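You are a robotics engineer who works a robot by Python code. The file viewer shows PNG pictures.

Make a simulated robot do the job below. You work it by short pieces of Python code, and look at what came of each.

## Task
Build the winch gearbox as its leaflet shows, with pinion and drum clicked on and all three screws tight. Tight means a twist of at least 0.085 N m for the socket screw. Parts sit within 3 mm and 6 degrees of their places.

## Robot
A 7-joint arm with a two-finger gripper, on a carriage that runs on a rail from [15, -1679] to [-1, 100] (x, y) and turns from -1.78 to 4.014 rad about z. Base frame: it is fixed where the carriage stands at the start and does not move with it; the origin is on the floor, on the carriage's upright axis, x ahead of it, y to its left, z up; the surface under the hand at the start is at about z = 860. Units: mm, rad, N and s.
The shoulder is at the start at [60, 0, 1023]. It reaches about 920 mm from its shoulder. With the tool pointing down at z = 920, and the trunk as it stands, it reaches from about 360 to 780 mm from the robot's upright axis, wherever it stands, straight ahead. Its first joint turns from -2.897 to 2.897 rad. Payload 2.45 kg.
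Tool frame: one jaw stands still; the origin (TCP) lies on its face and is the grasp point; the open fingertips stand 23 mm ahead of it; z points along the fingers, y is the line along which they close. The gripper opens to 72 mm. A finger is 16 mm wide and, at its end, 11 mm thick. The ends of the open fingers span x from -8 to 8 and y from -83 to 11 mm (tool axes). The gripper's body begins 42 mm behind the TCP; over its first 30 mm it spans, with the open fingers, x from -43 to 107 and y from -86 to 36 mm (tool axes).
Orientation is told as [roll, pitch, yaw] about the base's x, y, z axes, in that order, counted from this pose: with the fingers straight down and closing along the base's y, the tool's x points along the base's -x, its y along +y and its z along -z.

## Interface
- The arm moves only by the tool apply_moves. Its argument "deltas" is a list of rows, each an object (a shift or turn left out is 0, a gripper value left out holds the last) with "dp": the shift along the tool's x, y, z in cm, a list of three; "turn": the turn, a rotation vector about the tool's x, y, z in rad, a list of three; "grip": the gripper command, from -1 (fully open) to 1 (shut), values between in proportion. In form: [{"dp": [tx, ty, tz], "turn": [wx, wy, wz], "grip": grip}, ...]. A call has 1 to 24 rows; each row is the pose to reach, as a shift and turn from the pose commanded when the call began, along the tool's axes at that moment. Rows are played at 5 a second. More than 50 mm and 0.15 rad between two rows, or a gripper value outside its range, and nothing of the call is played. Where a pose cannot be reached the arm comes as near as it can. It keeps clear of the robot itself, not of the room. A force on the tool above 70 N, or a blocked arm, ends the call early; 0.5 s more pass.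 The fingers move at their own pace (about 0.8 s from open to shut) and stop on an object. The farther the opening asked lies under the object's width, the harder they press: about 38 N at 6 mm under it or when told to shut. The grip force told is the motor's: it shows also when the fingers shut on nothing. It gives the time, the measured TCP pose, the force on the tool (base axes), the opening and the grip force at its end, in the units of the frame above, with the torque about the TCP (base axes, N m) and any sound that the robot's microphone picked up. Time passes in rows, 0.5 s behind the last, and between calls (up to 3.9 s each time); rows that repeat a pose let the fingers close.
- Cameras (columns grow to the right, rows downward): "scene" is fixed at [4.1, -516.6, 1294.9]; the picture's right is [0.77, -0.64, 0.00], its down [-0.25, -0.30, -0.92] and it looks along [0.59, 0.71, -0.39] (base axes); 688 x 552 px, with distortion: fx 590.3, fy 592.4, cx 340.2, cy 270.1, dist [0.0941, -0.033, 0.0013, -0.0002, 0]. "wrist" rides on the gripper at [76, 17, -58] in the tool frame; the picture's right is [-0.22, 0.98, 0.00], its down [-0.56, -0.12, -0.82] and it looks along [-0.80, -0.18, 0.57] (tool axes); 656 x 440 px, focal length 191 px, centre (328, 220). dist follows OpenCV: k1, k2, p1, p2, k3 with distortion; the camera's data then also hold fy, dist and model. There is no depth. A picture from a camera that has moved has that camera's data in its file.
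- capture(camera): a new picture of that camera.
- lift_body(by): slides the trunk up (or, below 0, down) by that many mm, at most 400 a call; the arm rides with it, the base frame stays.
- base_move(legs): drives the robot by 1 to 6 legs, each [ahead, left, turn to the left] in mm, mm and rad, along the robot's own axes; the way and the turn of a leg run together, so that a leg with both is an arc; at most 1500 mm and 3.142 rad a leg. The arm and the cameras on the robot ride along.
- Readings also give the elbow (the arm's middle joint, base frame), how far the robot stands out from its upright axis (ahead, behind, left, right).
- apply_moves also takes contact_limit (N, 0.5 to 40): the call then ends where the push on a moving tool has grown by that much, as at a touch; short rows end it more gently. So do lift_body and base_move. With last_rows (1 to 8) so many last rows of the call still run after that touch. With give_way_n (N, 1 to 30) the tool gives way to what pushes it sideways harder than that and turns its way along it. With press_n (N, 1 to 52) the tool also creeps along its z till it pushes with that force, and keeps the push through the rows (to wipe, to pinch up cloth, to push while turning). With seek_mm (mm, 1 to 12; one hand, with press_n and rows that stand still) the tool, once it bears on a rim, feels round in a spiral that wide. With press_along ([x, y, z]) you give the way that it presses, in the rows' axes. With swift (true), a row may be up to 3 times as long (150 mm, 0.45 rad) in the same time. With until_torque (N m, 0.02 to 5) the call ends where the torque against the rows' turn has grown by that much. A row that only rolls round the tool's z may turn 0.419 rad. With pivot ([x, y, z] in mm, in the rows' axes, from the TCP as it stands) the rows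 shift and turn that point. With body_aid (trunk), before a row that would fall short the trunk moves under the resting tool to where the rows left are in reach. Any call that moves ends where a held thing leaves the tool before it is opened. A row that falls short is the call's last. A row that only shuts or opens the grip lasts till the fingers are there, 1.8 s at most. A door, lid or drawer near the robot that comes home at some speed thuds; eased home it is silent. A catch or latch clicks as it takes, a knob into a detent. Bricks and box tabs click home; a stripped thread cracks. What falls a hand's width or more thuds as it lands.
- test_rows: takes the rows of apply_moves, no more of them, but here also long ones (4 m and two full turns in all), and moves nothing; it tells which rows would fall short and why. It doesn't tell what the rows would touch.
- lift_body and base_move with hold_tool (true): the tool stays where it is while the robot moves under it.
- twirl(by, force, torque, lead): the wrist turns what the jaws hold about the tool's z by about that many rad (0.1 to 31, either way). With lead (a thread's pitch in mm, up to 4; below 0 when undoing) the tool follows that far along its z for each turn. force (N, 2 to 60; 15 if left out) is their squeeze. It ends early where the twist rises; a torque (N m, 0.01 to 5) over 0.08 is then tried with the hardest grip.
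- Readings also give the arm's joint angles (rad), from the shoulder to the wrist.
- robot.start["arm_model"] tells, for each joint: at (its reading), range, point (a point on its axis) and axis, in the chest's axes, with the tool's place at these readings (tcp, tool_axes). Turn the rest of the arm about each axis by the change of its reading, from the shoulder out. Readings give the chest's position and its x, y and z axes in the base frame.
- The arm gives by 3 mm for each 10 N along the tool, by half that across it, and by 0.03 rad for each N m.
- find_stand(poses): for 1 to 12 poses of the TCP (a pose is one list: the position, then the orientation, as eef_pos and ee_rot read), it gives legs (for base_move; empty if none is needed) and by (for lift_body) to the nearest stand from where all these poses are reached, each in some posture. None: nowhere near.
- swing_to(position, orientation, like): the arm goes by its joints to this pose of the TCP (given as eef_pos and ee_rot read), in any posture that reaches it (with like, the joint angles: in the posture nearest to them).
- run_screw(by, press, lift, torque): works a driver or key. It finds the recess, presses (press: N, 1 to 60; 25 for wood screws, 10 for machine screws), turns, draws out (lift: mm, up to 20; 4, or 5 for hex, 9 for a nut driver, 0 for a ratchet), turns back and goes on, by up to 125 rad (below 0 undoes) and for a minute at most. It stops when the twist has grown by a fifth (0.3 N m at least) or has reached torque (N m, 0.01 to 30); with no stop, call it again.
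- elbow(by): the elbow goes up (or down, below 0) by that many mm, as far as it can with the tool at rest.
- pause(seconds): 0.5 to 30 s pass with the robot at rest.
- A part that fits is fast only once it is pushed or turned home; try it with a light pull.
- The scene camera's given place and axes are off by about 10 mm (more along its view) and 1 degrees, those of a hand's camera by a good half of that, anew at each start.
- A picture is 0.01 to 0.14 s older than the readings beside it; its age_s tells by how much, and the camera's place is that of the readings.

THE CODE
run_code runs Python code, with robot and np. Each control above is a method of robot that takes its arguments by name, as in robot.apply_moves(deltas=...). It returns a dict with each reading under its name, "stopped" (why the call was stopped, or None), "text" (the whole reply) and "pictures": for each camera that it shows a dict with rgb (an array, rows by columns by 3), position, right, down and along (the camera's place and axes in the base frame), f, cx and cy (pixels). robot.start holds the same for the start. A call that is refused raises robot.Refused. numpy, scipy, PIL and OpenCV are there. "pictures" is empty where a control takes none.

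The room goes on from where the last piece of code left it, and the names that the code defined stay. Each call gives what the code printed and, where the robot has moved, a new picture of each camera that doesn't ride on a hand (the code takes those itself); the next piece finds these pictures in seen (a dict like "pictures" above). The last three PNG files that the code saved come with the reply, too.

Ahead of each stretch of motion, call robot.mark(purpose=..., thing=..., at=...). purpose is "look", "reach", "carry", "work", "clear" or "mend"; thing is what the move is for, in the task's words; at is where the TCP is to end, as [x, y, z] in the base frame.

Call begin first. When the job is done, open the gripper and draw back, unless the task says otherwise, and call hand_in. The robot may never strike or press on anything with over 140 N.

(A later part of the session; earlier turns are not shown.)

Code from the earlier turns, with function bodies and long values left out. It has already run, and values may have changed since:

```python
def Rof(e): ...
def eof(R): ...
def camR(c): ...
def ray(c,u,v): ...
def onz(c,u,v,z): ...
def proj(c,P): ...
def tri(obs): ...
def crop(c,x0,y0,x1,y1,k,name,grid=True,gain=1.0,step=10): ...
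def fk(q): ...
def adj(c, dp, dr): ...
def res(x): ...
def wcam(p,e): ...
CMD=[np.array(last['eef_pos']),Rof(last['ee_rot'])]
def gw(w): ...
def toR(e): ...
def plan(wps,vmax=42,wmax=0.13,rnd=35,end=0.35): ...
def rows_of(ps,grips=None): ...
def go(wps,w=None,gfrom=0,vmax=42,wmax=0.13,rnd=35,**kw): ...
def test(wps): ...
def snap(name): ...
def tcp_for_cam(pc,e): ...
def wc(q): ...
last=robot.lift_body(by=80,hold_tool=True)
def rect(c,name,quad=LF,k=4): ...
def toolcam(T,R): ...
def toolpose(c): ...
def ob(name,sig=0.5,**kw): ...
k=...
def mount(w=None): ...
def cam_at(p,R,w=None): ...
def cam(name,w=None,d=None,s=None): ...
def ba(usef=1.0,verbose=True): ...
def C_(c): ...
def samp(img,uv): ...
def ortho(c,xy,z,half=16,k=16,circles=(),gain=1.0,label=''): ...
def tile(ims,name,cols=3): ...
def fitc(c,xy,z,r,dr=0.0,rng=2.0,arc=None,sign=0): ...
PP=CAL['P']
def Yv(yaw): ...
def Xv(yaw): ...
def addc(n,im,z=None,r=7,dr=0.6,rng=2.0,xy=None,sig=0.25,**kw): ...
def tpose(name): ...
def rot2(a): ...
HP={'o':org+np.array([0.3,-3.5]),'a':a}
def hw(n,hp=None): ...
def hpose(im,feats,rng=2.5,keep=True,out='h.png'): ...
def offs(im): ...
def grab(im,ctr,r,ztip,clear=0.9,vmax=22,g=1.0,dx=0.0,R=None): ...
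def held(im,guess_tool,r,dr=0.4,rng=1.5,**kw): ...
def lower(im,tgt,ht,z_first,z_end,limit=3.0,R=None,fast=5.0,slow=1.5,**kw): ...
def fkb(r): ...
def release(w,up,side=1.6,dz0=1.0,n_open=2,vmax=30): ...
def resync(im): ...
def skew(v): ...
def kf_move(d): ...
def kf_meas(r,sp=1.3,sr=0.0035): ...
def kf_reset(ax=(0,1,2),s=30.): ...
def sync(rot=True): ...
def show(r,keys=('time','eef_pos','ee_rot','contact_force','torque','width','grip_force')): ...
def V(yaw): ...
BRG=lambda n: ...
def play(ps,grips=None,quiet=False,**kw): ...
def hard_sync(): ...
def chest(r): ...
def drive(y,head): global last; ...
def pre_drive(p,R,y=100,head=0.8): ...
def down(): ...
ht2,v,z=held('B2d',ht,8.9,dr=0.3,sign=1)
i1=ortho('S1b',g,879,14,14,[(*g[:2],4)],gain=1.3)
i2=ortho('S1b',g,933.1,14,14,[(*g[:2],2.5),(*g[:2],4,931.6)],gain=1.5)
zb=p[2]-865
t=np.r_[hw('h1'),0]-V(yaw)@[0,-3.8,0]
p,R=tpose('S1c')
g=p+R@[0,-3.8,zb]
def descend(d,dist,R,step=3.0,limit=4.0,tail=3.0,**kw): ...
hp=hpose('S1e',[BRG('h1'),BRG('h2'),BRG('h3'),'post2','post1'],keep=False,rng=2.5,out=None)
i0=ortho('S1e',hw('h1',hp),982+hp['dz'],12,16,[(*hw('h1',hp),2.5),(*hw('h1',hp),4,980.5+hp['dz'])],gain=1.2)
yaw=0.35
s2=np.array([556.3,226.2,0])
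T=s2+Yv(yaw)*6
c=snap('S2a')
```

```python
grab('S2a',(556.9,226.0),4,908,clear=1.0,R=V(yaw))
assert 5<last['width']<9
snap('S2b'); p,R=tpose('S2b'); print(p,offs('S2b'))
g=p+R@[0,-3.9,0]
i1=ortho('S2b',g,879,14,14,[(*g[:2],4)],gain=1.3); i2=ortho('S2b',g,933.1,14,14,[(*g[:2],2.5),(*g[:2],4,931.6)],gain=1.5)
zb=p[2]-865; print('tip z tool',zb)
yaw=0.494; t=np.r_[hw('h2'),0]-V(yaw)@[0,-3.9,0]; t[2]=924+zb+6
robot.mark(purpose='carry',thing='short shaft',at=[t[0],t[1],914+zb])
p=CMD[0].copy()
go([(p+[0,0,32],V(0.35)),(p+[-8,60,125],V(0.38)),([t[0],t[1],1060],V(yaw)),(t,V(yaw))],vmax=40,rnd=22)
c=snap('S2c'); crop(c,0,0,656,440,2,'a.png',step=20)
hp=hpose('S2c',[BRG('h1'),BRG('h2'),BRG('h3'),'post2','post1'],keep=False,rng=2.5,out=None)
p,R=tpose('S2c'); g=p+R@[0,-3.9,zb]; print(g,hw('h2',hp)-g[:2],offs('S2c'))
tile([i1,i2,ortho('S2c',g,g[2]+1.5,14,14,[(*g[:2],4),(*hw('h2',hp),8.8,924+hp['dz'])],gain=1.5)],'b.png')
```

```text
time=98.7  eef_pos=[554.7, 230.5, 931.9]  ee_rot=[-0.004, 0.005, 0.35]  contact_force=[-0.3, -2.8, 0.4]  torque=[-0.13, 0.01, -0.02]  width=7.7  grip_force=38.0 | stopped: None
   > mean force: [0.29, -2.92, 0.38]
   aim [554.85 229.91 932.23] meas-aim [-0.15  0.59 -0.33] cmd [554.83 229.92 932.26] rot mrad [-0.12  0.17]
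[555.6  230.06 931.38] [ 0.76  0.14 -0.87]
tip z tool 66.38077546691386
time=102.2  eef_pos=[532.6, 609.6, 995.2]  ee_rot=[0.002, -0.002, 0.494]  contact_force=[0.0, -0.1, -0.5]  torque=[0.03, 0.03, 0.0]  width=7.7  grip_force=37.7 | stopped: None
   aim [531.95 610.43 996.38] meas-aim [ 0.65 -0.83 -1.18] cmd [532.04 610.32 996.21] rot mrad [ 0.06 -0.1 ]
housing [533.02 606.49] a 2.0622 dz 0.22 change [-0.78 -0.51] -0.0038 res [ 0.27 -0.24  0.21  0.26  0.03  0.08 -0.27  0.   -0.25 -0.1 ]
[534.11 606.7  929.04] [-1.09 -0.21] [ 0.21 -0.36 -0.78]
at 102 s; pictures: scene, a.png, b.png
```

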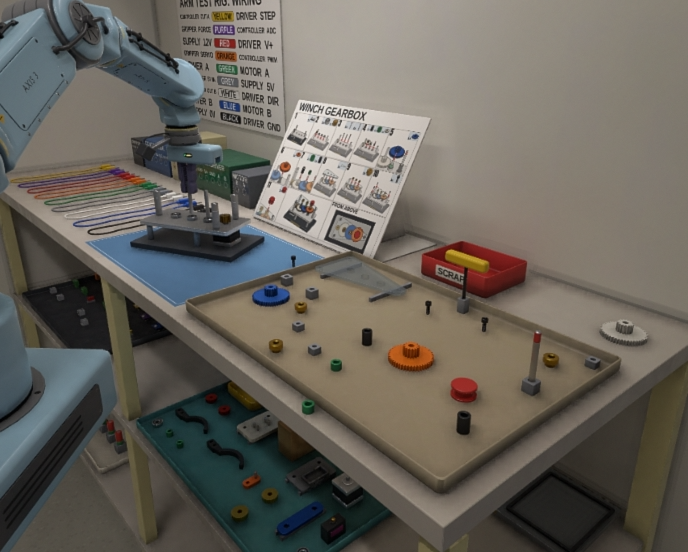

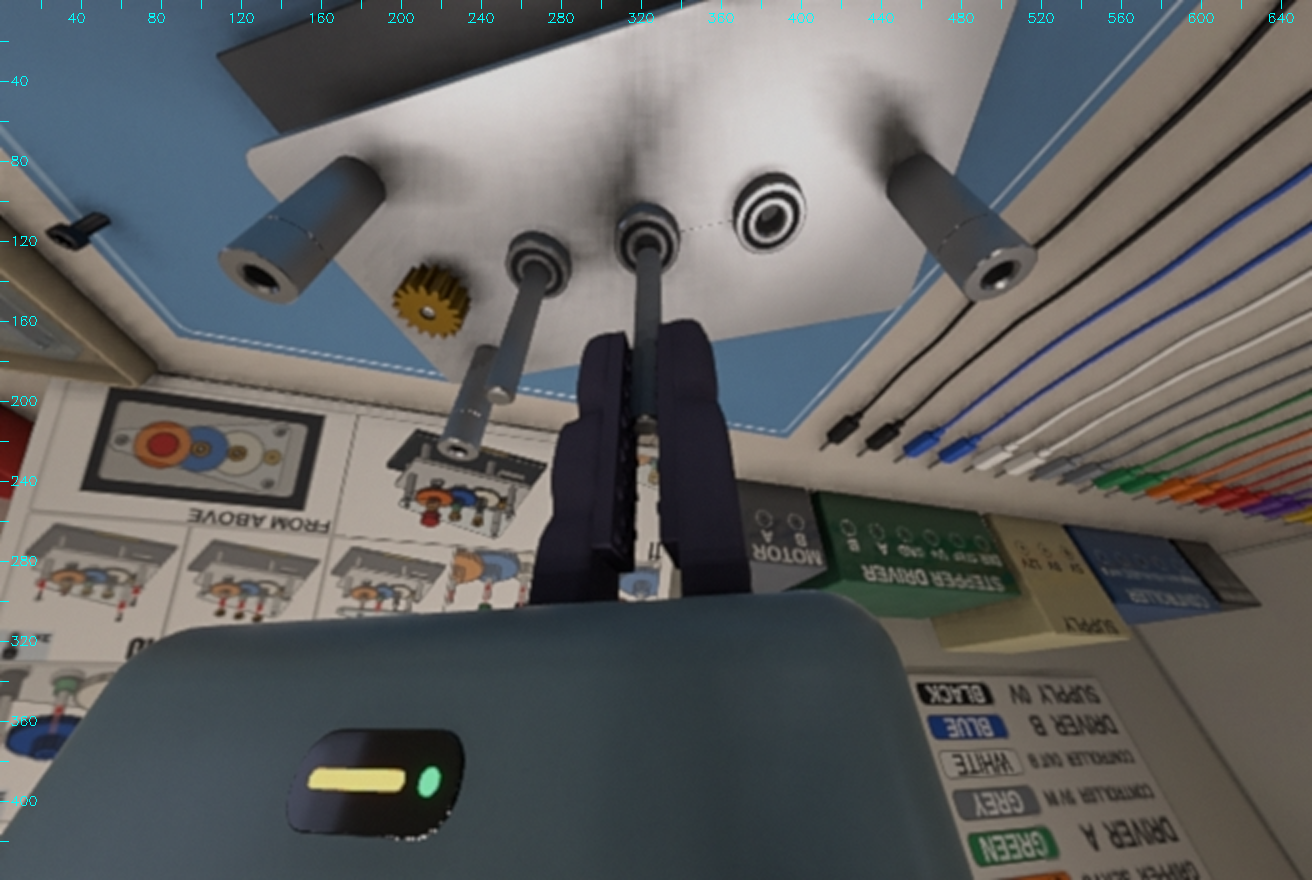

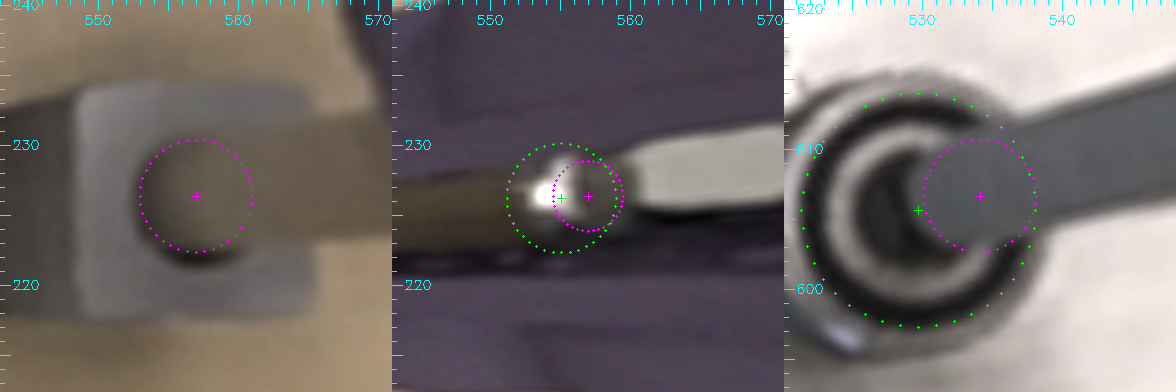

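```python
descend((-0.8,-0.1),16.3,V(yaw))
c=snap('S2d'); zt=tpose('S2d')[0][2]-zb; print('tip z',zt)
assert zt<916
robot.mark(purpose='clear',thing='short shaft',at=[531,612,1025])
release(20,45,side=2.2,dz0=0.5)
c=snap('S2e'); hp=hpose('S2e',[BRG('h1'),BRG('h2'),BRG('h3'),'post2','post1'],keep=False,rng=2.5,out=None)
i0=ortho('S2e',hw('h2',hp),982+hp['dz'],12,16,[(*hw('h2',hp),2.5),(*hw('h2',hp),4,980.5+hp['dz'])],gain=1.2)
yaw=0.0; s3=PP['ls'].copy(); T=s3+Yv(yaw)*6; T[2]=981
robot.mark(purpose='reach',thing='long shaft',at=[T[0],T[1],944])
go([([540,500,1030],V(0.44)),([T[0],T[1],1020],V(yaw)),(T,V(yaw))],vmax=48)
c=snap('S3a'); crop(c,0,0,656,440,2,'a.png',step=20)
tile([i0,ortho('S3a',s3,946.4,12,16,[(*s3[:2],2.5),(*s3[:2],4,944.9)],gain=1.4),ortho('S3a',s3,879,12,16,[(*s3[:2],4)],gain=1.4)],'b.png')
```

```text
time=104.8  eef_pos=[531.5, 610.5, 981.8]  ee_rot=[-0.002, -0.009, 0.496]  contact_force=[1.6, -0.4, -0.5]  torque=[0.01, -0.05, -0.02]  width=7.7  grip_force=38.2 | stopped: stopped in row 8: the force on the tool changed by as much as was asked; the commanded pose now lies on the row's line, as far along as the tool got
   aim [531.24 610.22 981.78] meas-aim [0.26 0.28 0.02] cmd [531.29 610.29 981.8 ] rot mrad [-0.14 -0.57]
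tip z 914.7965822569181
time=106.2  eef_pos=[529.1, 613.0, 1027.1]  ee_rot=[-0.001, 0.002, 0.495]  contact_force=[0.7, -0.1, -0.3]  torque=[0.0, 0.0, 0.01]  width=19.0  grip_force=0.2 | stopped: None
   aim [ 530.25  612.22 1027.3 ] meas-aim [-1.15  0.78 -0.2 ] cmd [ 530.01  612.39 1027.22] rot mrad [-0.2  -0.43]
housing [533.68 607.14] a 2.0648 dz 0.16 change [-0.12  0.14] -0.0012 res [ 0.23 -0.08  0.37 -0.25 -0.    0.11 -0.29  0.15 -0.31  0.07]
time=110.4  eef_pos=[595.7, -165.2, 978.9]  ee_rot=[0.005, -0.003, -0.002]  contact_force=[0.7, 0.4, 0.2]  torque=[0.0, 0.0, 0.01]  width=19.0  grip_force=0.1 | stopped: None
   aim [ 596.78 -163.08  981.  ] meas-aim [-1.08 -2.12 -2.1 ] cmd [ 596.38 -163.47  980.1 ] rot mrad [ 0.61 -0.15]
at 110 s; pictures: scene, a.png, b.png
```

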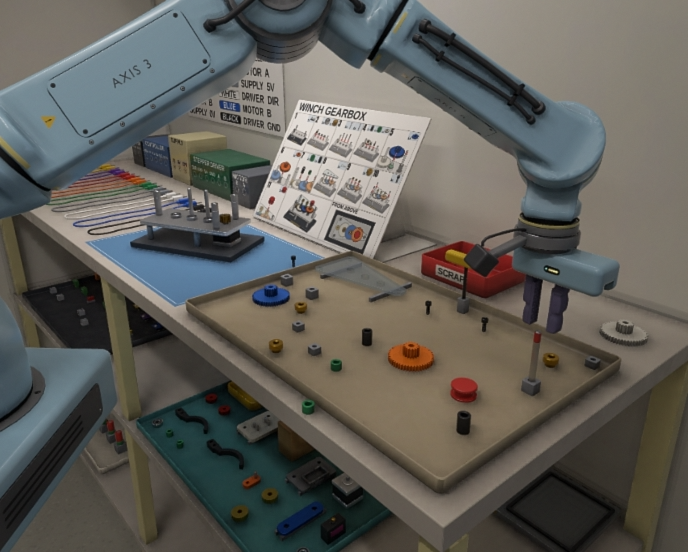

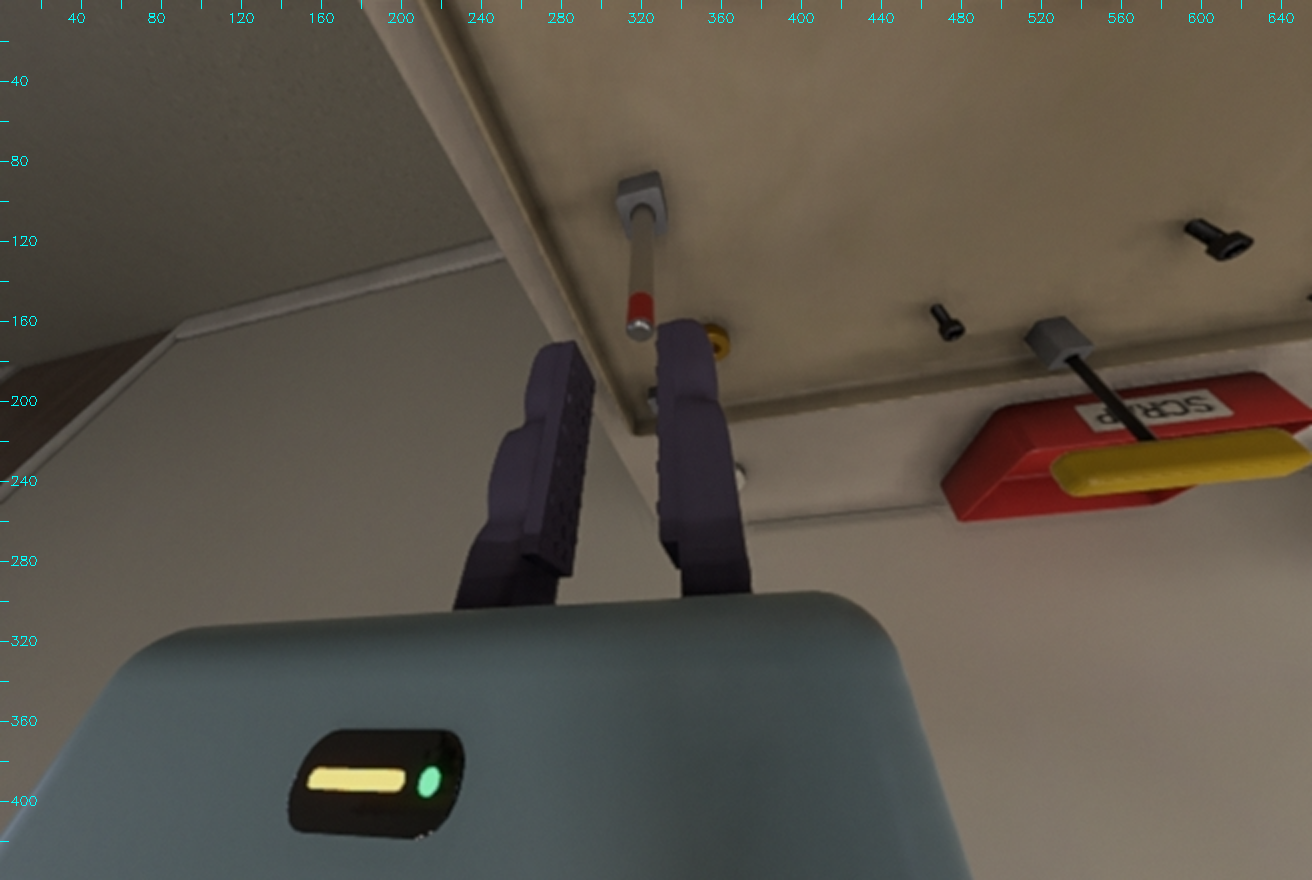

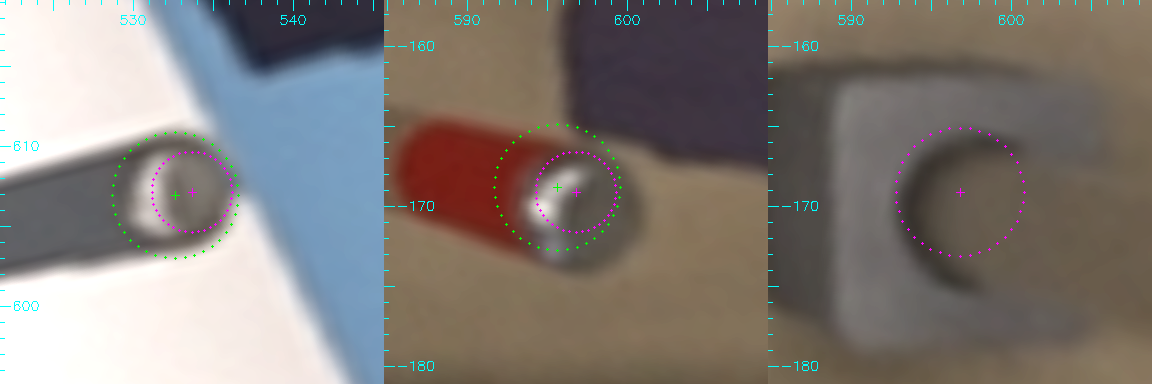

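```python
grab('S3a',(597.6,-170.3),4,920,clear=1.0,R=V(yaw))
assert 5<last['width']<9
snap('S3b'); p,R=tpose('S3b'); print(p,offs('S3b'))
g=p+R@[0,-3.9,0]
i1=ortho('S3b',g,879,14,14,[(*g[:2],4)],gain=1.3); i2=ortho('S3b',g,946.6,14,14,[(*g[:2],2.5),(*g[:2],4,945.1)],gain=1.5)
zb=p[2]-865; print('tip z tool',zb)
yaw=0.494; t=np.r_[hw('h3'),0]-V(yaw)@[0,-3.9,0]; t[2]=924+zb+6
robot.mark(purpose='carry',thing='long shaft',at=[t[0],t[1],914+zb])
p=CMD[0].copy()
go([(p+[0,0,35],V(0)),(p+[-25,110,100],V(0.05)),([490,480,1068],V(0.45)),([t[0],t[1],1068],V(yaw)),(t,V(yaw))],vmax=47,rnd=25)
c=snap('S3c'); crop(c,0,0,656,440,2,'a.png',step=20)
hp=hpose('S3c',[BRG('h1'),BRG('h2'),BRG('h3'),'post2','post1'],keep=False,rng=2.5,out=None)
p,R=tpose('S3c'); g=p+R@[0,-3.9,zb]; print(g,hw('h3',hp)-g[:2],offs('S3c'))
tile([i1,i2,ortho('S3c',g,g[2]+1.5,14,14,[(*g[:2],4),(*hw('h3',hp),8.8,924+hp['dz'])],gain=1.5)],'b.png')
```

```text
time=112.5  eef_pos=[597.2, -164.9, 943.4]  ee_rot=[0.0, -0.003, -0.001]  contact_force=[1.3, -1.9, -0.4]  torque=[-0.13, -0.07, 0.03]  width=8.1  grip_force=38.0 | stopped: None
   > mean force: [0.74, -2.14, -0.57]
   aim [ 597.68 -164.83  944.2 ] meas-aim [-0.48 -0.07 -0.8 ] cmd [ 597.63 -164.83  944.13] rot mrad [ 0.04 -0.09]
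[ 597.15 -165.11  943.63] [-0.48 -0.28 -0.49]
tip z tool 78.63463899863018
time=117.4  eef_pos=[515.4, 644.2, 1010.1]  ee_rot=[0.002, -0.004, 0.494]  contact_force=[0.0, 0.3, -0.2]  torque=[-0.04, 0.02, 0.01]  width=8.1  grip_force=38.3 | stopped: None
   aim [ 512.94  645.63 1008.63] meas-aim [ 2.46 -1.43  1.47] cmd [ 513.38  645.4  1009.03] rot mrad [ 0.2  -0.23]
housing [533.85 606.4 ] a 2.0624 dz 0.27 change [ 0.05 -0.6 ] -0.0036 res [ 0.16 -0.13  0.4  -0.28  0.07  0.12 -0.25  0.16 -0.38  0.13]
[517.35 640.73 931.27] [-2.38  0.94] [ 1.97 -1.53  0.88]
at 117 s; pictures: scene, a.png, b.png
```

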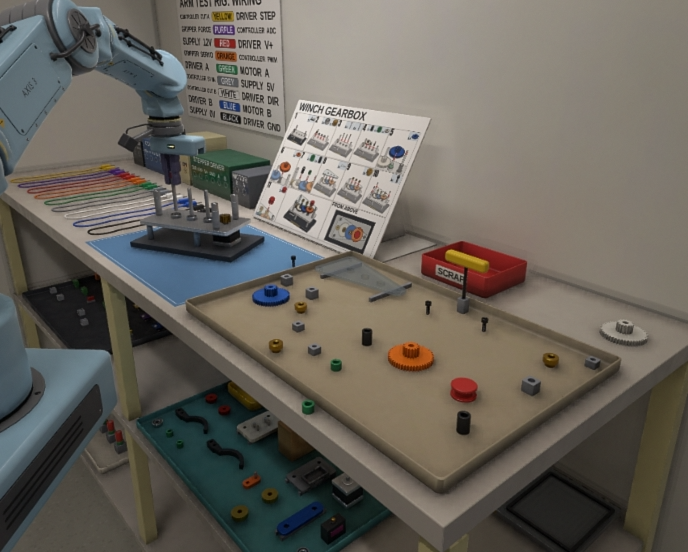

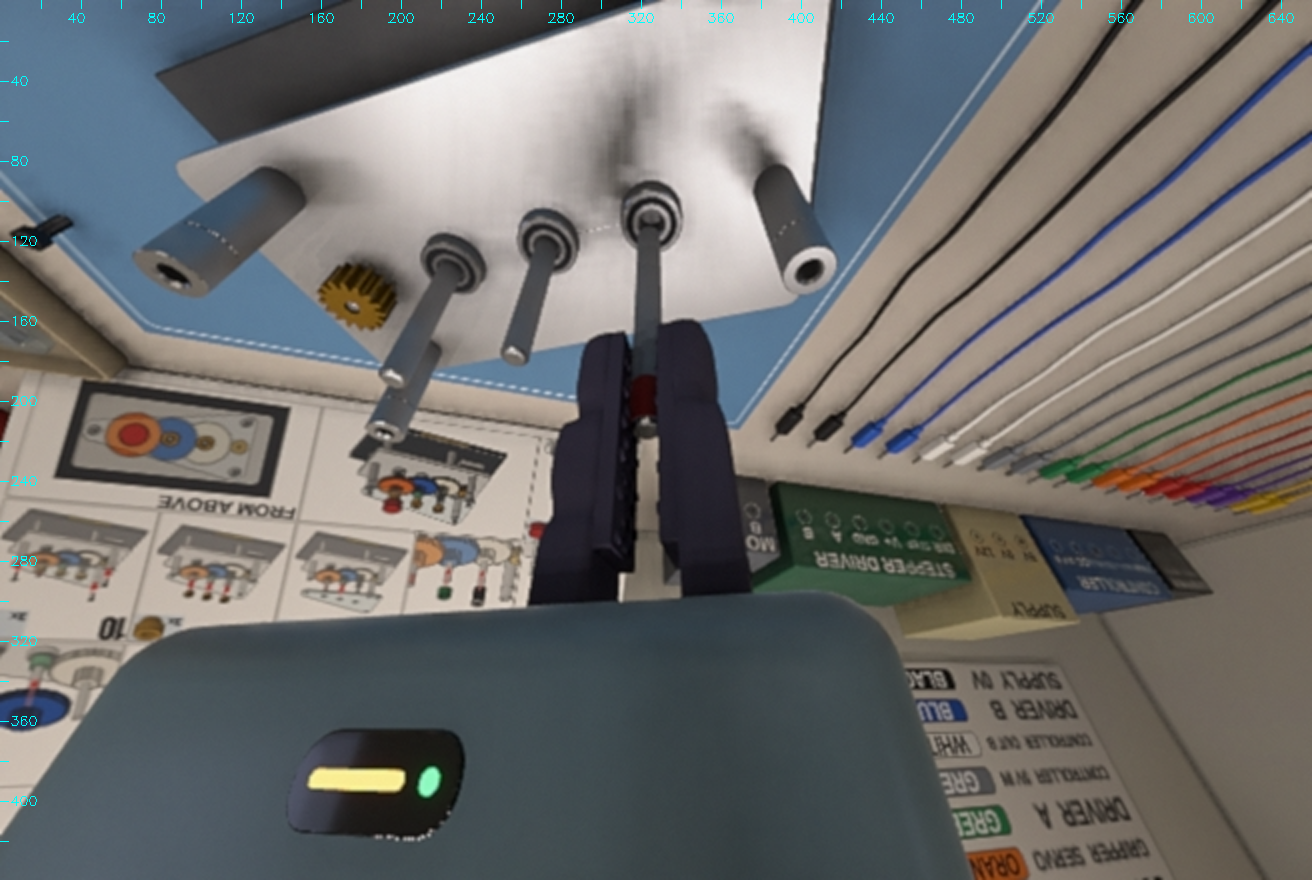

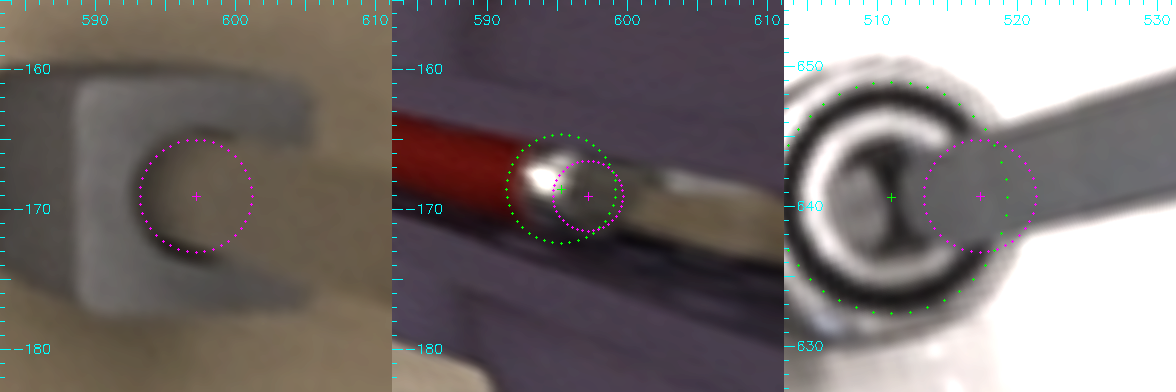

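```python
descend((-1.6,0.6),18.3,V(yaw))
c=snap('S3d'); zt=tpose('S3d')[0][2]-zb; print('tip z',zt)
assert zt<916
robot.mark(purpose='clear',thing='long shaft',at=[512,647,1038])
release(24,46,side=2.2,dz0=0.5)
c=snap('S3e'); hp=hpose('S3e',[BRG('h1'),BRG('h2'),BRG('h3'),'post2','post1'],keep=False,rng=2.5,out=None)
i0=ortho('S3e',hw('h3',hp),995.5+hp['dz'],12,16,[(*hw('h3',hp),2.5),(*hw('h3',hp),4,994+hp['dz'])],gain=1.2)
yaw=0.3; k=PP['k1'].copy(); T=k+Yv(yaw)*9; T[2]=932
robot.mark(purpose='reach',thing='black spacer',at=[T[0],T[1],900])
go([([505,500,1036],V(0.45)),([T[0],T[1]+10,985],V(yaw)),(T,V(yaw))],vmax=48)
c=snap('K1a'); crop(c,0,0,656,440,2,'a.png',step=20)
v=fitc('K1a',k,886,7.2,dr=0.4,rng=3); print(v)
tile([i0,ortho('K1a',v,886,16,12,[v,(*v[:2],4.5),(*v,865)],gain=2.2)],'b.png')
```

```text
time=119.2  eef_pos=[513.5, 644.9, 1003.1]  ee_rot=[0.001, -0.004, 0.494]  contact_force=[0.7, 0.5, -0.5]  torque=[-0.02, -0.04, 0.01]  width=8.1  grip_force=37.9 | stopped: stopped in row 6: the force on the tool changed by as much as was asked; the commanded pose now lies on the row's line, as far along as the tool got
   aim [ 511.78  646.   1003.16] meas-aim [ 1.72 -1.1  -0.06] cmd [ 512.24  645.71 1003.14] rot mrad [ 0.03 -0.2 ]
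tip z 923.4837458867472
Traceback (most recent call last):
  File "code57", line 4, in <module>
    assert zt<916
           ^^^^^^
AssertionError
at 119 s; pictures: scene
```

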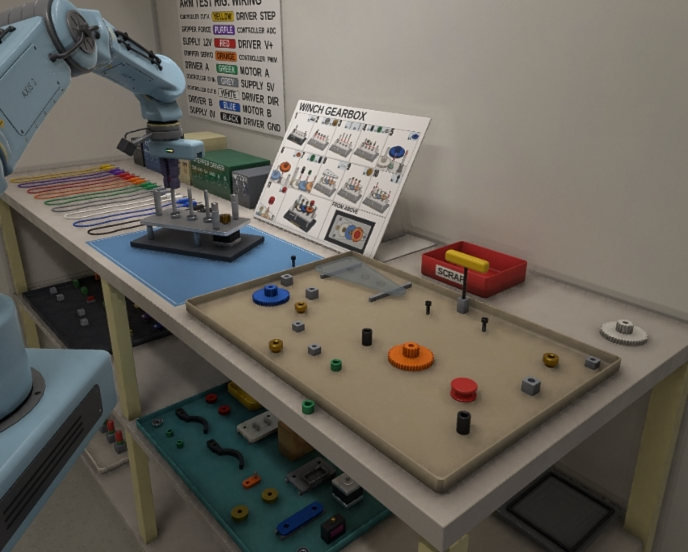

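```python
hp=hpose('S3d',[BRG('h1'),BRG('h2'),BRG('h3'),'post2','post1'],keep=False,rng=2.5,out=None)
p,R=tpose('S3d'); g=p+R@[0,-3.9,zb]; print(g,hw('h3',hp)-g[:2],offs('S3d'))
tile([ortho('S3d',g,924+hp['dz'],14,24,[(*g[:2],4),(*hw('h3',hp),8.8,924+hp['dz'])],gain=1.3),ortho('S1d',hw('h1'),924,14,24,[],gain=1.3)],'b.png')
```

```text
housing [533.91 606.86] a 2.0632 dz 0.56 change [ 0.11 -0.14] -0.0028 res [ 0.06  0.01  0.23 -0.12  0.68 -0.34 -0.27  0.1  -0.71  0.35]
[514.94 642.11 923.48] [0.06 0.01] [ 0.66 -0.41 -1.02]
at 119 s; pictures: b.png
```

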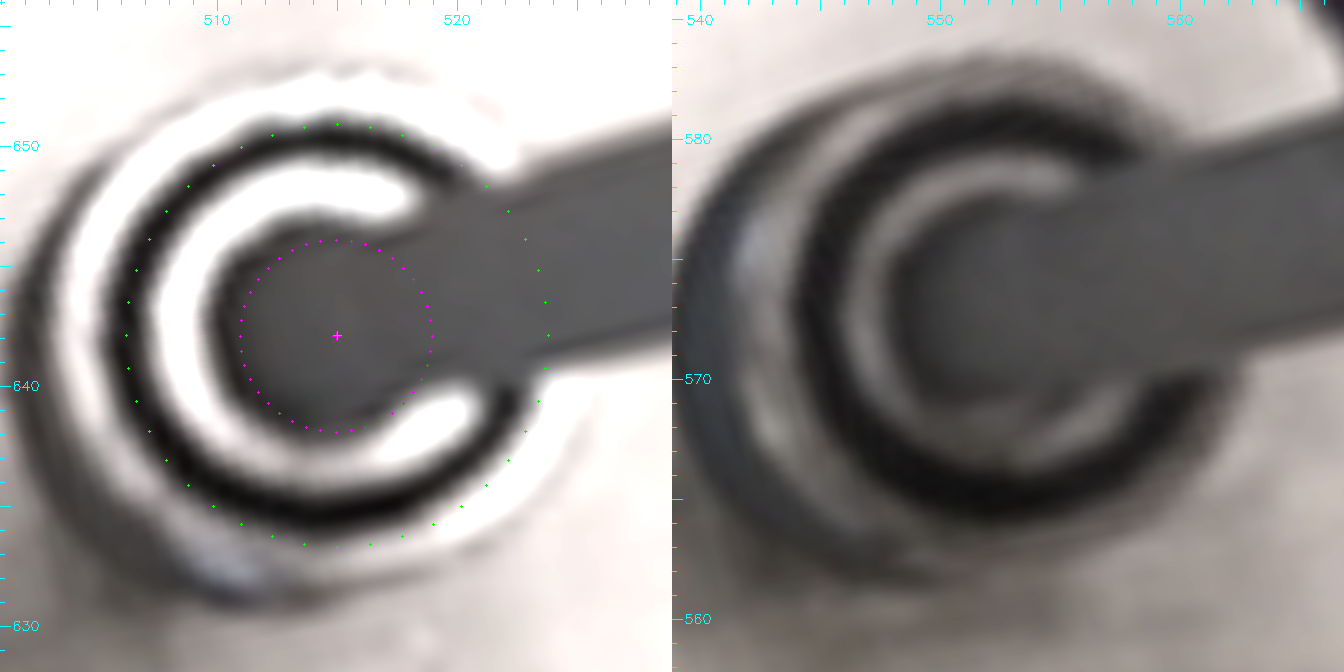

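```python
descend((-0.2,0.1),10.5,V(yaw),step=2.0,limit=6)
c=snap('S3d'); zt=tpose('S3d')[0][2]-zb; print('tip z',zt)
assert zt<916
robot.mark(purpose='clear',thing='long shaft',at=[512,647,1038])
release(24,46,side=2.2,dz0=0.5)
c=snap('S3e'); hp=hpose('S3e',[BRG('h1'),BRG('h2'),BRG('h3'),'post2','post1'],keep=False,rng=2.5,out=None)
i0=ortho('S3e',hw('h3',hp),995.5+hp['dz'],12,16,[(*hw('h3',hp),2.5),(*hw('h3',hp),4,994+hp['dz'])],gain=1.2)
yaw=0.3; k=PP['k1'].copy(); T=k+Yv(yaw)*9; T[2]=932
robot.mark(purpose='reach',thing='black spacer',at=[T[0],T[1],900])
go([([505,500,1036],V(0.45)),([T[0],T[1]+10,985],V(yaw)),(T,V(yaw))],vmax=48)
c=snap('K1a'); crop(c,0,0,656,440,2,'a.png',step=20)
v=fitc('K1a',k,886,7.2,dr=0.4,rng=3); print(v)
tile([i0,ortho('K1a',v,886,16,12,[v,(*v[:2],4.5),(*v,865)],gain=2.2)],'b.png')
```

```text
time=121.0  eef_pos=[512.8, 645.7, 993.0]  ee_rot=[-0.005, -0.009, 0.494]  contact_force=[3.7, -1.1, 1.4]  torque=[-0.07, -0.34, 0.06]  width=8.1  grip_force=38.2 | stopped: None
   aim [512.04 645.81 992.64] meas-aim [ 0.76 -0.11  0.36] cmd [512.07 645.81 992.66] rot mrad [-0.1  -0.19]
tip z 913.8081726869096
time=122.5  eef_pos=[509.6, 648.8, 1036.4]  ee_rot=[0.0, 0.004, 0.493]  contact_force=[0.2, 0.4, -1.0]  torque=[0.01, -0.01, 0.01]  width=23.2  grip_force=0.1 | stopped: None
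   aim [ 511.03  647.75 1039.16] meas-aim [-1.43  1.05 -2.76] cmd [ 510.73  647.98 1038.16] rot mrad [-0.14  0.02]
housing [534.16 607.14] a 2.0637 dz 0.01 change [0.36 0.14] -0.0023 res [ 0.23 -0.07  0.35 -0.23  0.06 -0.12 -0.27  0.16 -0.37  0.26]
time=126.0  eef_pos=[517.0, 56.3, 929.9]  ee_rot=[0.004, -0.002, 0.299]  contact_force=[-0.6, -1.4, 0.0]  torque=[0.0, -0.03, -0.02]  width=23.2  grip_force=0.1 | stopped: None
   aim [517.05  56.58 932.  ] meas-aim [-0.05 -0.28 -2.1 ] cmd [517.03  56.55 931.28] rot mrad [ 0.35 -0.15]
[520.11  48.37   7.39]
at 126 s; pictures: scene, a.png, b.png
```

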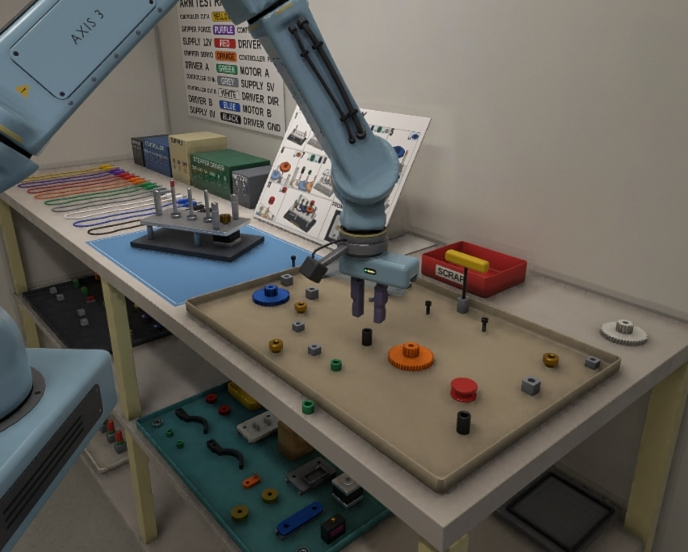

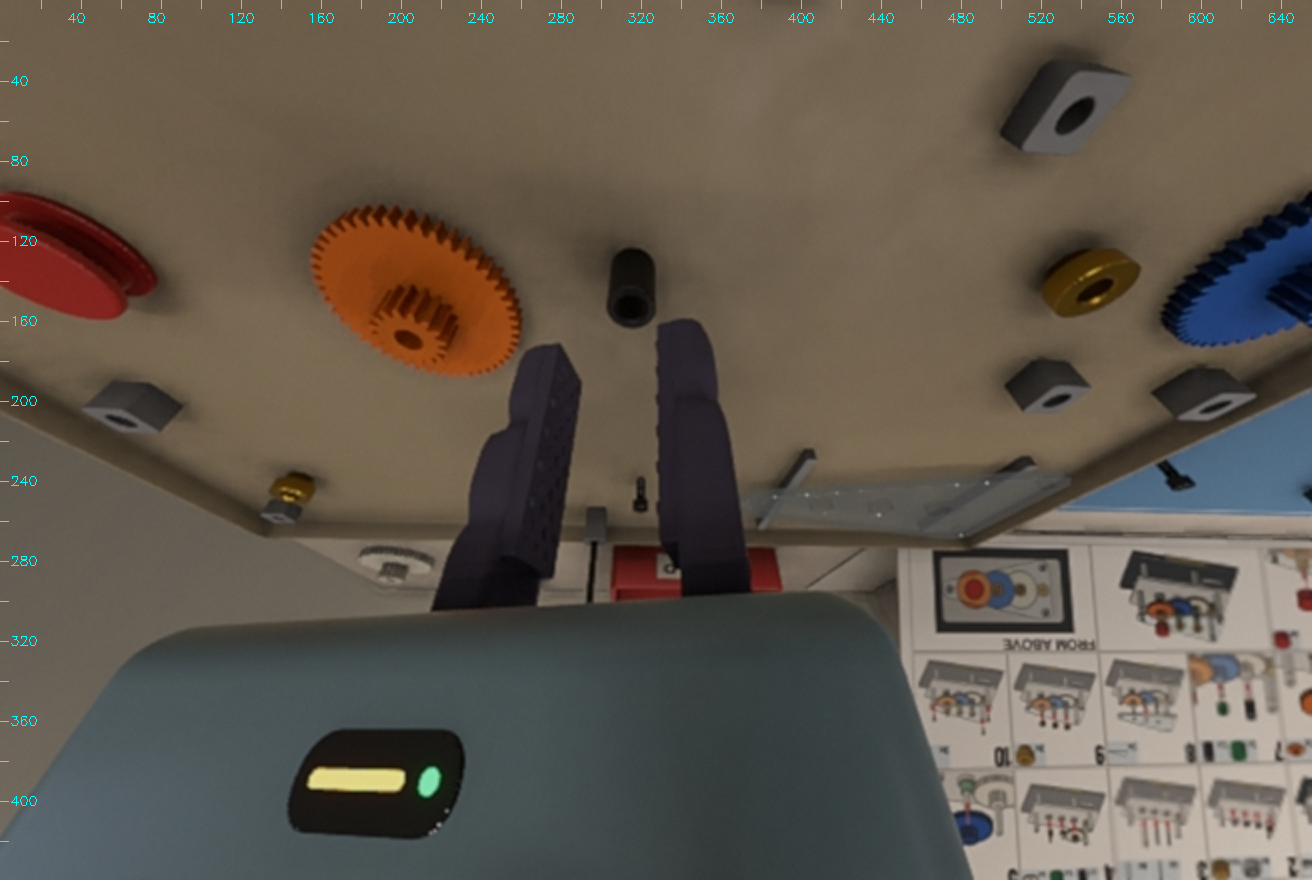

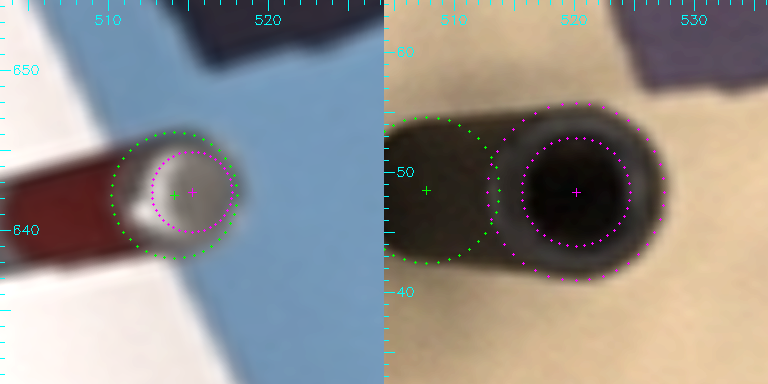

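```python
HP.update(o=np.array([533.9,607.0]),a=2.064)
addc('or','K1a',r=4.0,dr=0.4,rng=2,xy=onz(cam('K1a'),204,169.5,887)[:2],sign=1)
grab('K1a',v,7.2,877,clear=0.9,R=V(yaw))
assert 11<last['width']<15.5
snap('K1b'); p,R=tpose('K1b'); ht,v,z=held('K1b',(0,-last['width']/2,p[2]-886),4.5,dr=0.3,rng=2,sign=1); zb=p[2]-865
i1=ortho('K1b',v,z,14,14,[v,(*v[:2],7.2),(*v[:2],7.2,865)],gain=2.5)
yaw=0.494; t=np.r_[hw('h3'),0]-V(yaw)@np.r_[ht[:2],0]; t[2]=995.5+zb+5
robot.mark(purpose='carry',thing='black spacer',at=[t[0],t[1],924+zb])
p=CMD[0].copy()
go([(p+[0,5,55],V(0.3)),([495,480,1056],V(0.47)),([t[0],t[1],1056],V(yaw)),(t,V(yaw))],vmax=46,rnd=25)
c=snap('K1c'); crop(c,0,0,656,440,2,'a.png',step=20)
hp=hpose('K1c',[BRG('h1'),BRG('h2'),BRG('h3'),'post2','post1'],keep=False,rng=2.5,out=None)
ht2,v,z=held('K1c',ht,4.5,dr=0.3,rng=1,sign=1); d=hw('h3',hp)-v[:2]; print('d',d,'gap',z-21-995.5-hp['dz'],offs('K1c'))
tile([i1,ortho('K1c',v,z,14,14,[v,(*v[:2],7.2),(*v[:2],7.2,z-21)],gain=2.5),ortho('K1c',hw('h3',hp),994+hp['dz'],14,14,[(*hw('h3',hp),4)],gain=1.5)],'b.png')
```

```text
or K1a [536.52 -21.94   3.92]
time=128.0  eef_pos=[518.3, 56.3, 899.8]  ee_rot=[0.004, -0.002, 0.299]  contact_force=[0.2, -0.4, -0.3]  torque=[0.01, 0.0, -0.01]  width=13.7  grip_force=37.9 | stopped: None
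   > mean force: [0.16, 0.3, -0.32]
   aim [518.31  55.82 901.25] meas-aim [-0.01  0.48 -1.45] cmd [518.3   55.92 900.85] rot mrad [ 0.25 -0.12]
held K1b tool [ 1.5  -5.25 13.61] r 4.72
time=131.9  eef_pos=[514.8, 647.7, 1036.3]  ee_rot=[0.004, 0.001, 0.496]  contact_force=[-0.4, -0.4, 1.1]  torque=[-0.01, 0.02, 0.0]  width=13.7  grip_force=37.7 | stopped: None
   aim [ 513.8   647.56 1035.11] meas-aim [1.   0.14 1.19] cmd [ 513.95  647.57 1035.38] rot mrad [0.22 0.04]
housing [534.25 607.19] a 2.0644 dz -0.09 change [0.35 0.19] 0.0004 res [ 0.17 -0.05  0.38 -0.23  0.05 -0.12 -0.25  0.15 -0.35  0.26]
held K1c tool [ 1.31 -6.62 13.61] r 4.20
d [-0.53  1.51] gap 5.4962102812087155 [-0.1  -0.27  0.16]
at 132 s; pictures: scene, a.png, b.png
```

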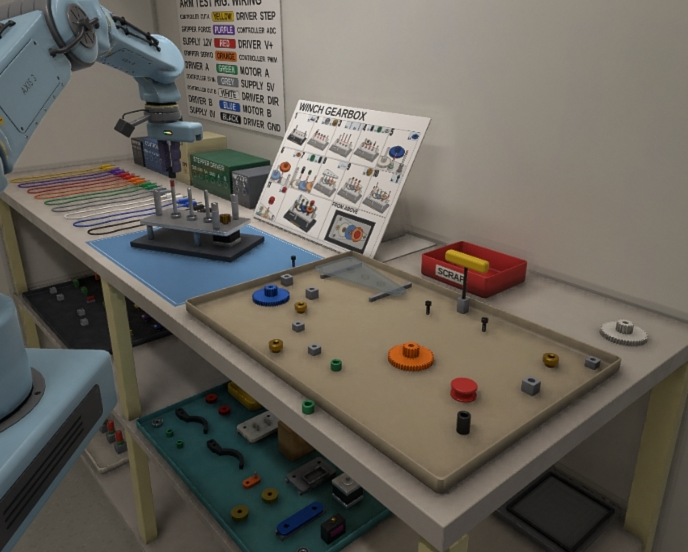

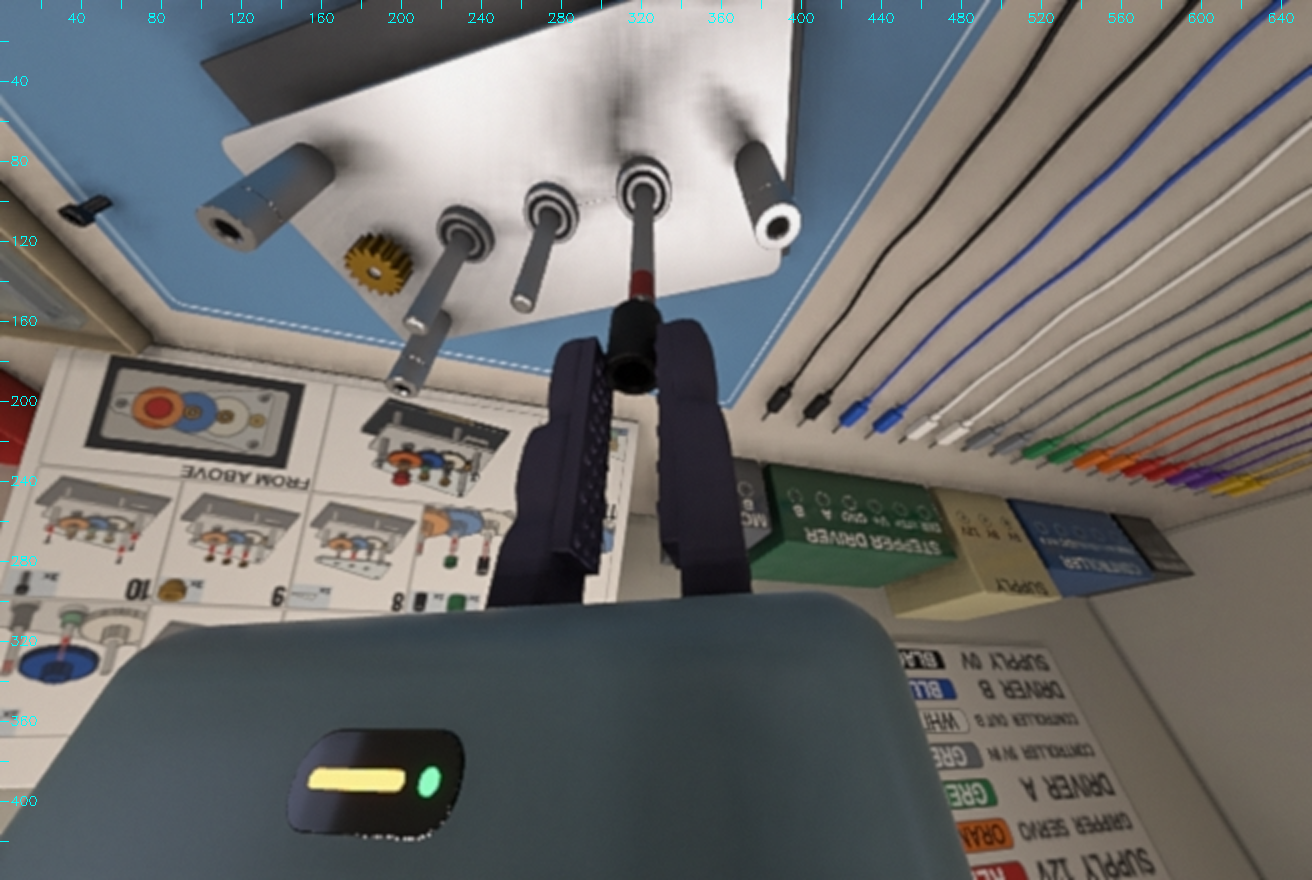

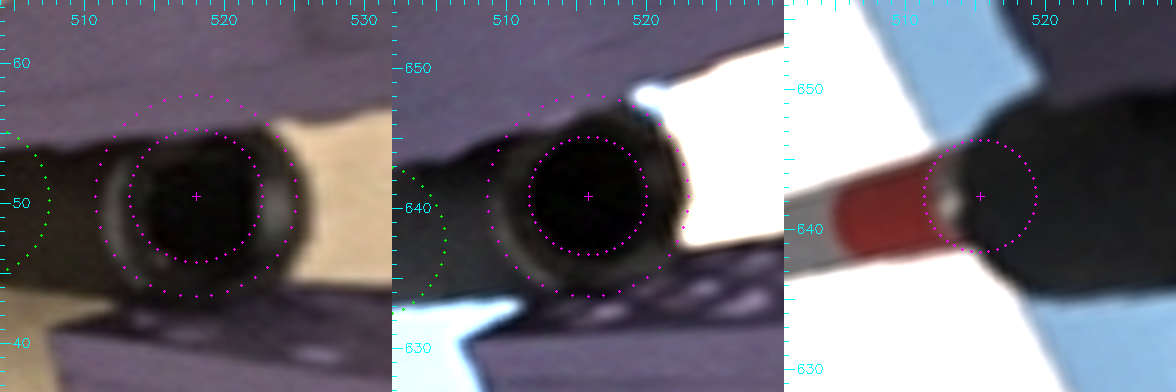

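```python
p,R=tpose('K1c'); g=p+R@[1,-6.85,zb]
vb=fitc('K1c',g,g[2],7.1,rng=1.5,arc=(np.pi,1.35),sign=1); print(vb,R.T@(np.r_[vb[:2],g[2]]-p))
vt=fitc('K1c',g,z,7.1,rng=1.5,arc=(0,0.8),sign=1); print(vt,R.T@(np.r_[vt[:2],z]-p))
print(hw('h3',hp))
tile([ortho('K1c',vb,g[2],14,20,[vb,(*vt,z),(*hw('h3',hp),4,994)],gain=2)],'b.png')
```

```text
[516.21 641.46   7.1 ] [ 0.7  -6.38 34.61]
[515.75 641.45   7.1 ] [ 1.11 -6.1  13.61]
[515.3  642.41]
at 132 s; pictures: b.png
```

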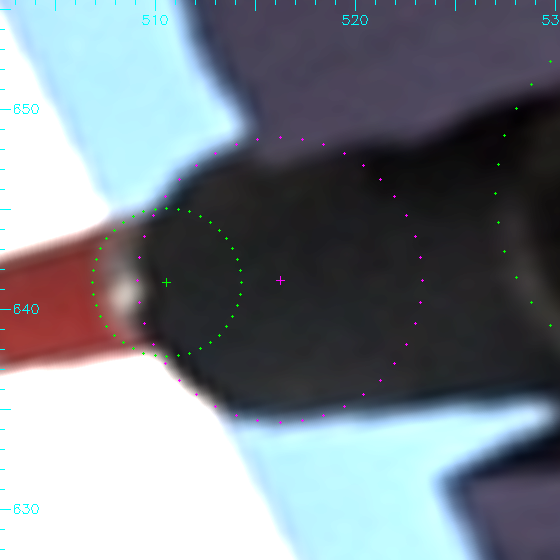

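```python
def thread(d,gap,dist,R,limit=6.0):
    p=CMD[0].copy(); zs=[0.8]; 
    while zs[-1]<gap+3: zs.append(zs[-1]+2.5)
    n=max(1,int(np.ceil((dist-3-zs[-1])/4.9))); zs+=list(np.linspace(zs[-1],dist-3,n+1)[1:])+[dist-1.5,dist]
    return play([(p+[d[0],d[1],-z],R) for z in zs],contact_limit=limit)
thread((-0.5,0.6),5.5,77.5,V(yaw))
c=snap('K1d'); crop(c,240,110,420,300,5,'a.png',gain=1.3); print('bottom z',tpose('K1d')[0][2]-zb)
```

```text
time=136.1  eef_pos=[513.4, 649.1, 960.2]  ee_rot=[0.004, 0.0, 0.496]  contact_force=[0.4, 1.1, 2.7]  torque=[-0.02, -0.03, 0.0]  width=13.7  grip_force=37.3 | stopped: None
   aim [513.45 648.17 957.88] meas-aim [-0.05  0.93  2.32] cmd [513.44 648.21 958.  ] rot mrad [ 0.1 -0. ]
bottom z 924.47934667849
at 136 s; pictures: scene, a.png
```

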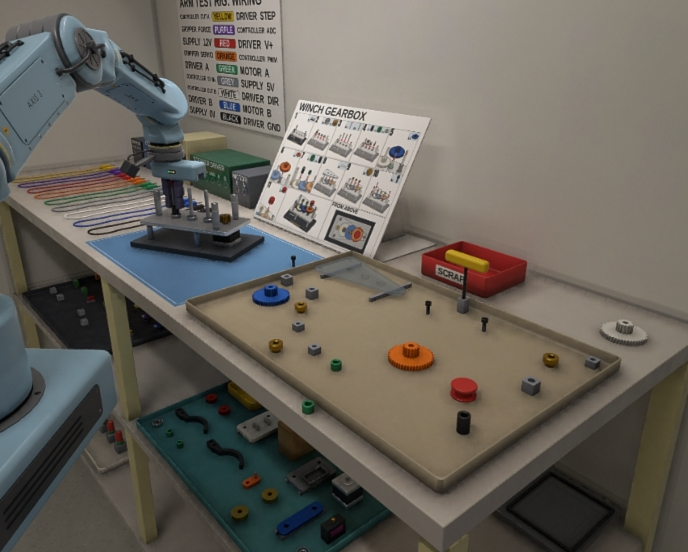

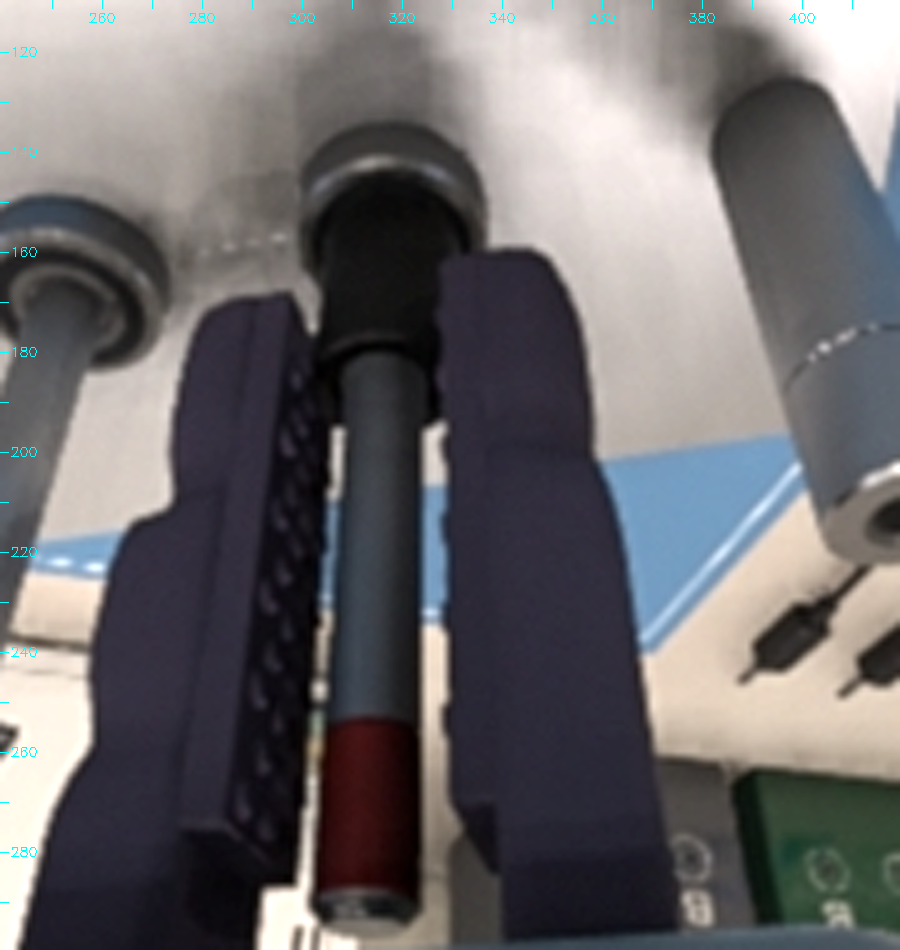

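```python
SC=cam('S'); g1=onz(SC,335.5,360.7,875.5); g2=onz(SC,307.7,402.2,871.5); print(g1,g2)
for n,uv,z in (('stA',(311.5,345.3),875),('stB',(297.3,322.5),875),('bu2',(275,340.7),879),('bu',(300,303),879),('bu3',(550.5,355.7),879),('blue',(270,286.2),886.5)): print(n,onz(SC,*uv,z))
robot.mark(purpose='clear',thing='black spacer',at=[513,650,1036])
release(23,77,side=1.5,dz0=2.0,vmax=35)
yaw=0.3; T=g1+Yv(yaw)*9; T[2]=924
robot.mark(purpose='reach',thing='green spacer',at=[T[0],T[1],893])
go([([490,500,1036],V(0.45)),([T[0],T[1]+10,975],V(yaw)),(T,V(yaw))],vmax=48)
c=snap('G1a'); crop(c,0,0,656,440,2,'a.png',step=20)
v=fitc('G1a',g1,875.5,7.1,dr=0.3,rng=4); print(v)
tile([ortho('G1a',v,875.5,16,16,[v,(*v[:2],4.5),(*v,865)],gain=1.6)],'b.png')
```

```text
[443.5   24.42 875.5 ] [362.19 -22.49 871.5 ]
stA [444.49  78.56 875.  ]
stB [470.   147.61 875.  ]
bu2 [408.86 116.14 879.  ]
bu [508.72 193.59 879.  ]
bu3 [ 669.45 -151.11  879.  ]
blue [499.77 265.84 886.5 ]
time=137.8  eef_pos=[513.6, 648.2, 1037.3]  ee_rot=[0.002, 0.0, 0.496]  contact_force=[0.1, -0.6, -0.4]  torque=[-0.01, 0.03, -0.01]  width=22.6  grip_force=0.0 | stopped: None
   aim [ 512.73  649.53 1037.  ] meas-aim [ 0.87 -1.33  0.3 ] cmd [ 512.85  649.33 1037.07] rot mrad [0.2 0. ]
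time=141.5  eef_pos=[441.7, 34.4, 924.7]  ee_rot=[0.001, -0.001, 0.302]  contact_force=[0.7, -0.2, 0.6]  torque=[-0.01, -0.02, 0.04]  width=22.6  grip_force=0.1 | stopped: None
   aim [440.84  33.02 924.  ] meas-aim [0.86 1.38 0.7 ] cmd [441.    33.2  924.11] rot mrad [-0.01 -0.02]
[443.05  24.41   7.38]
at 141 s; pictures: scene, a.png, b.png
```

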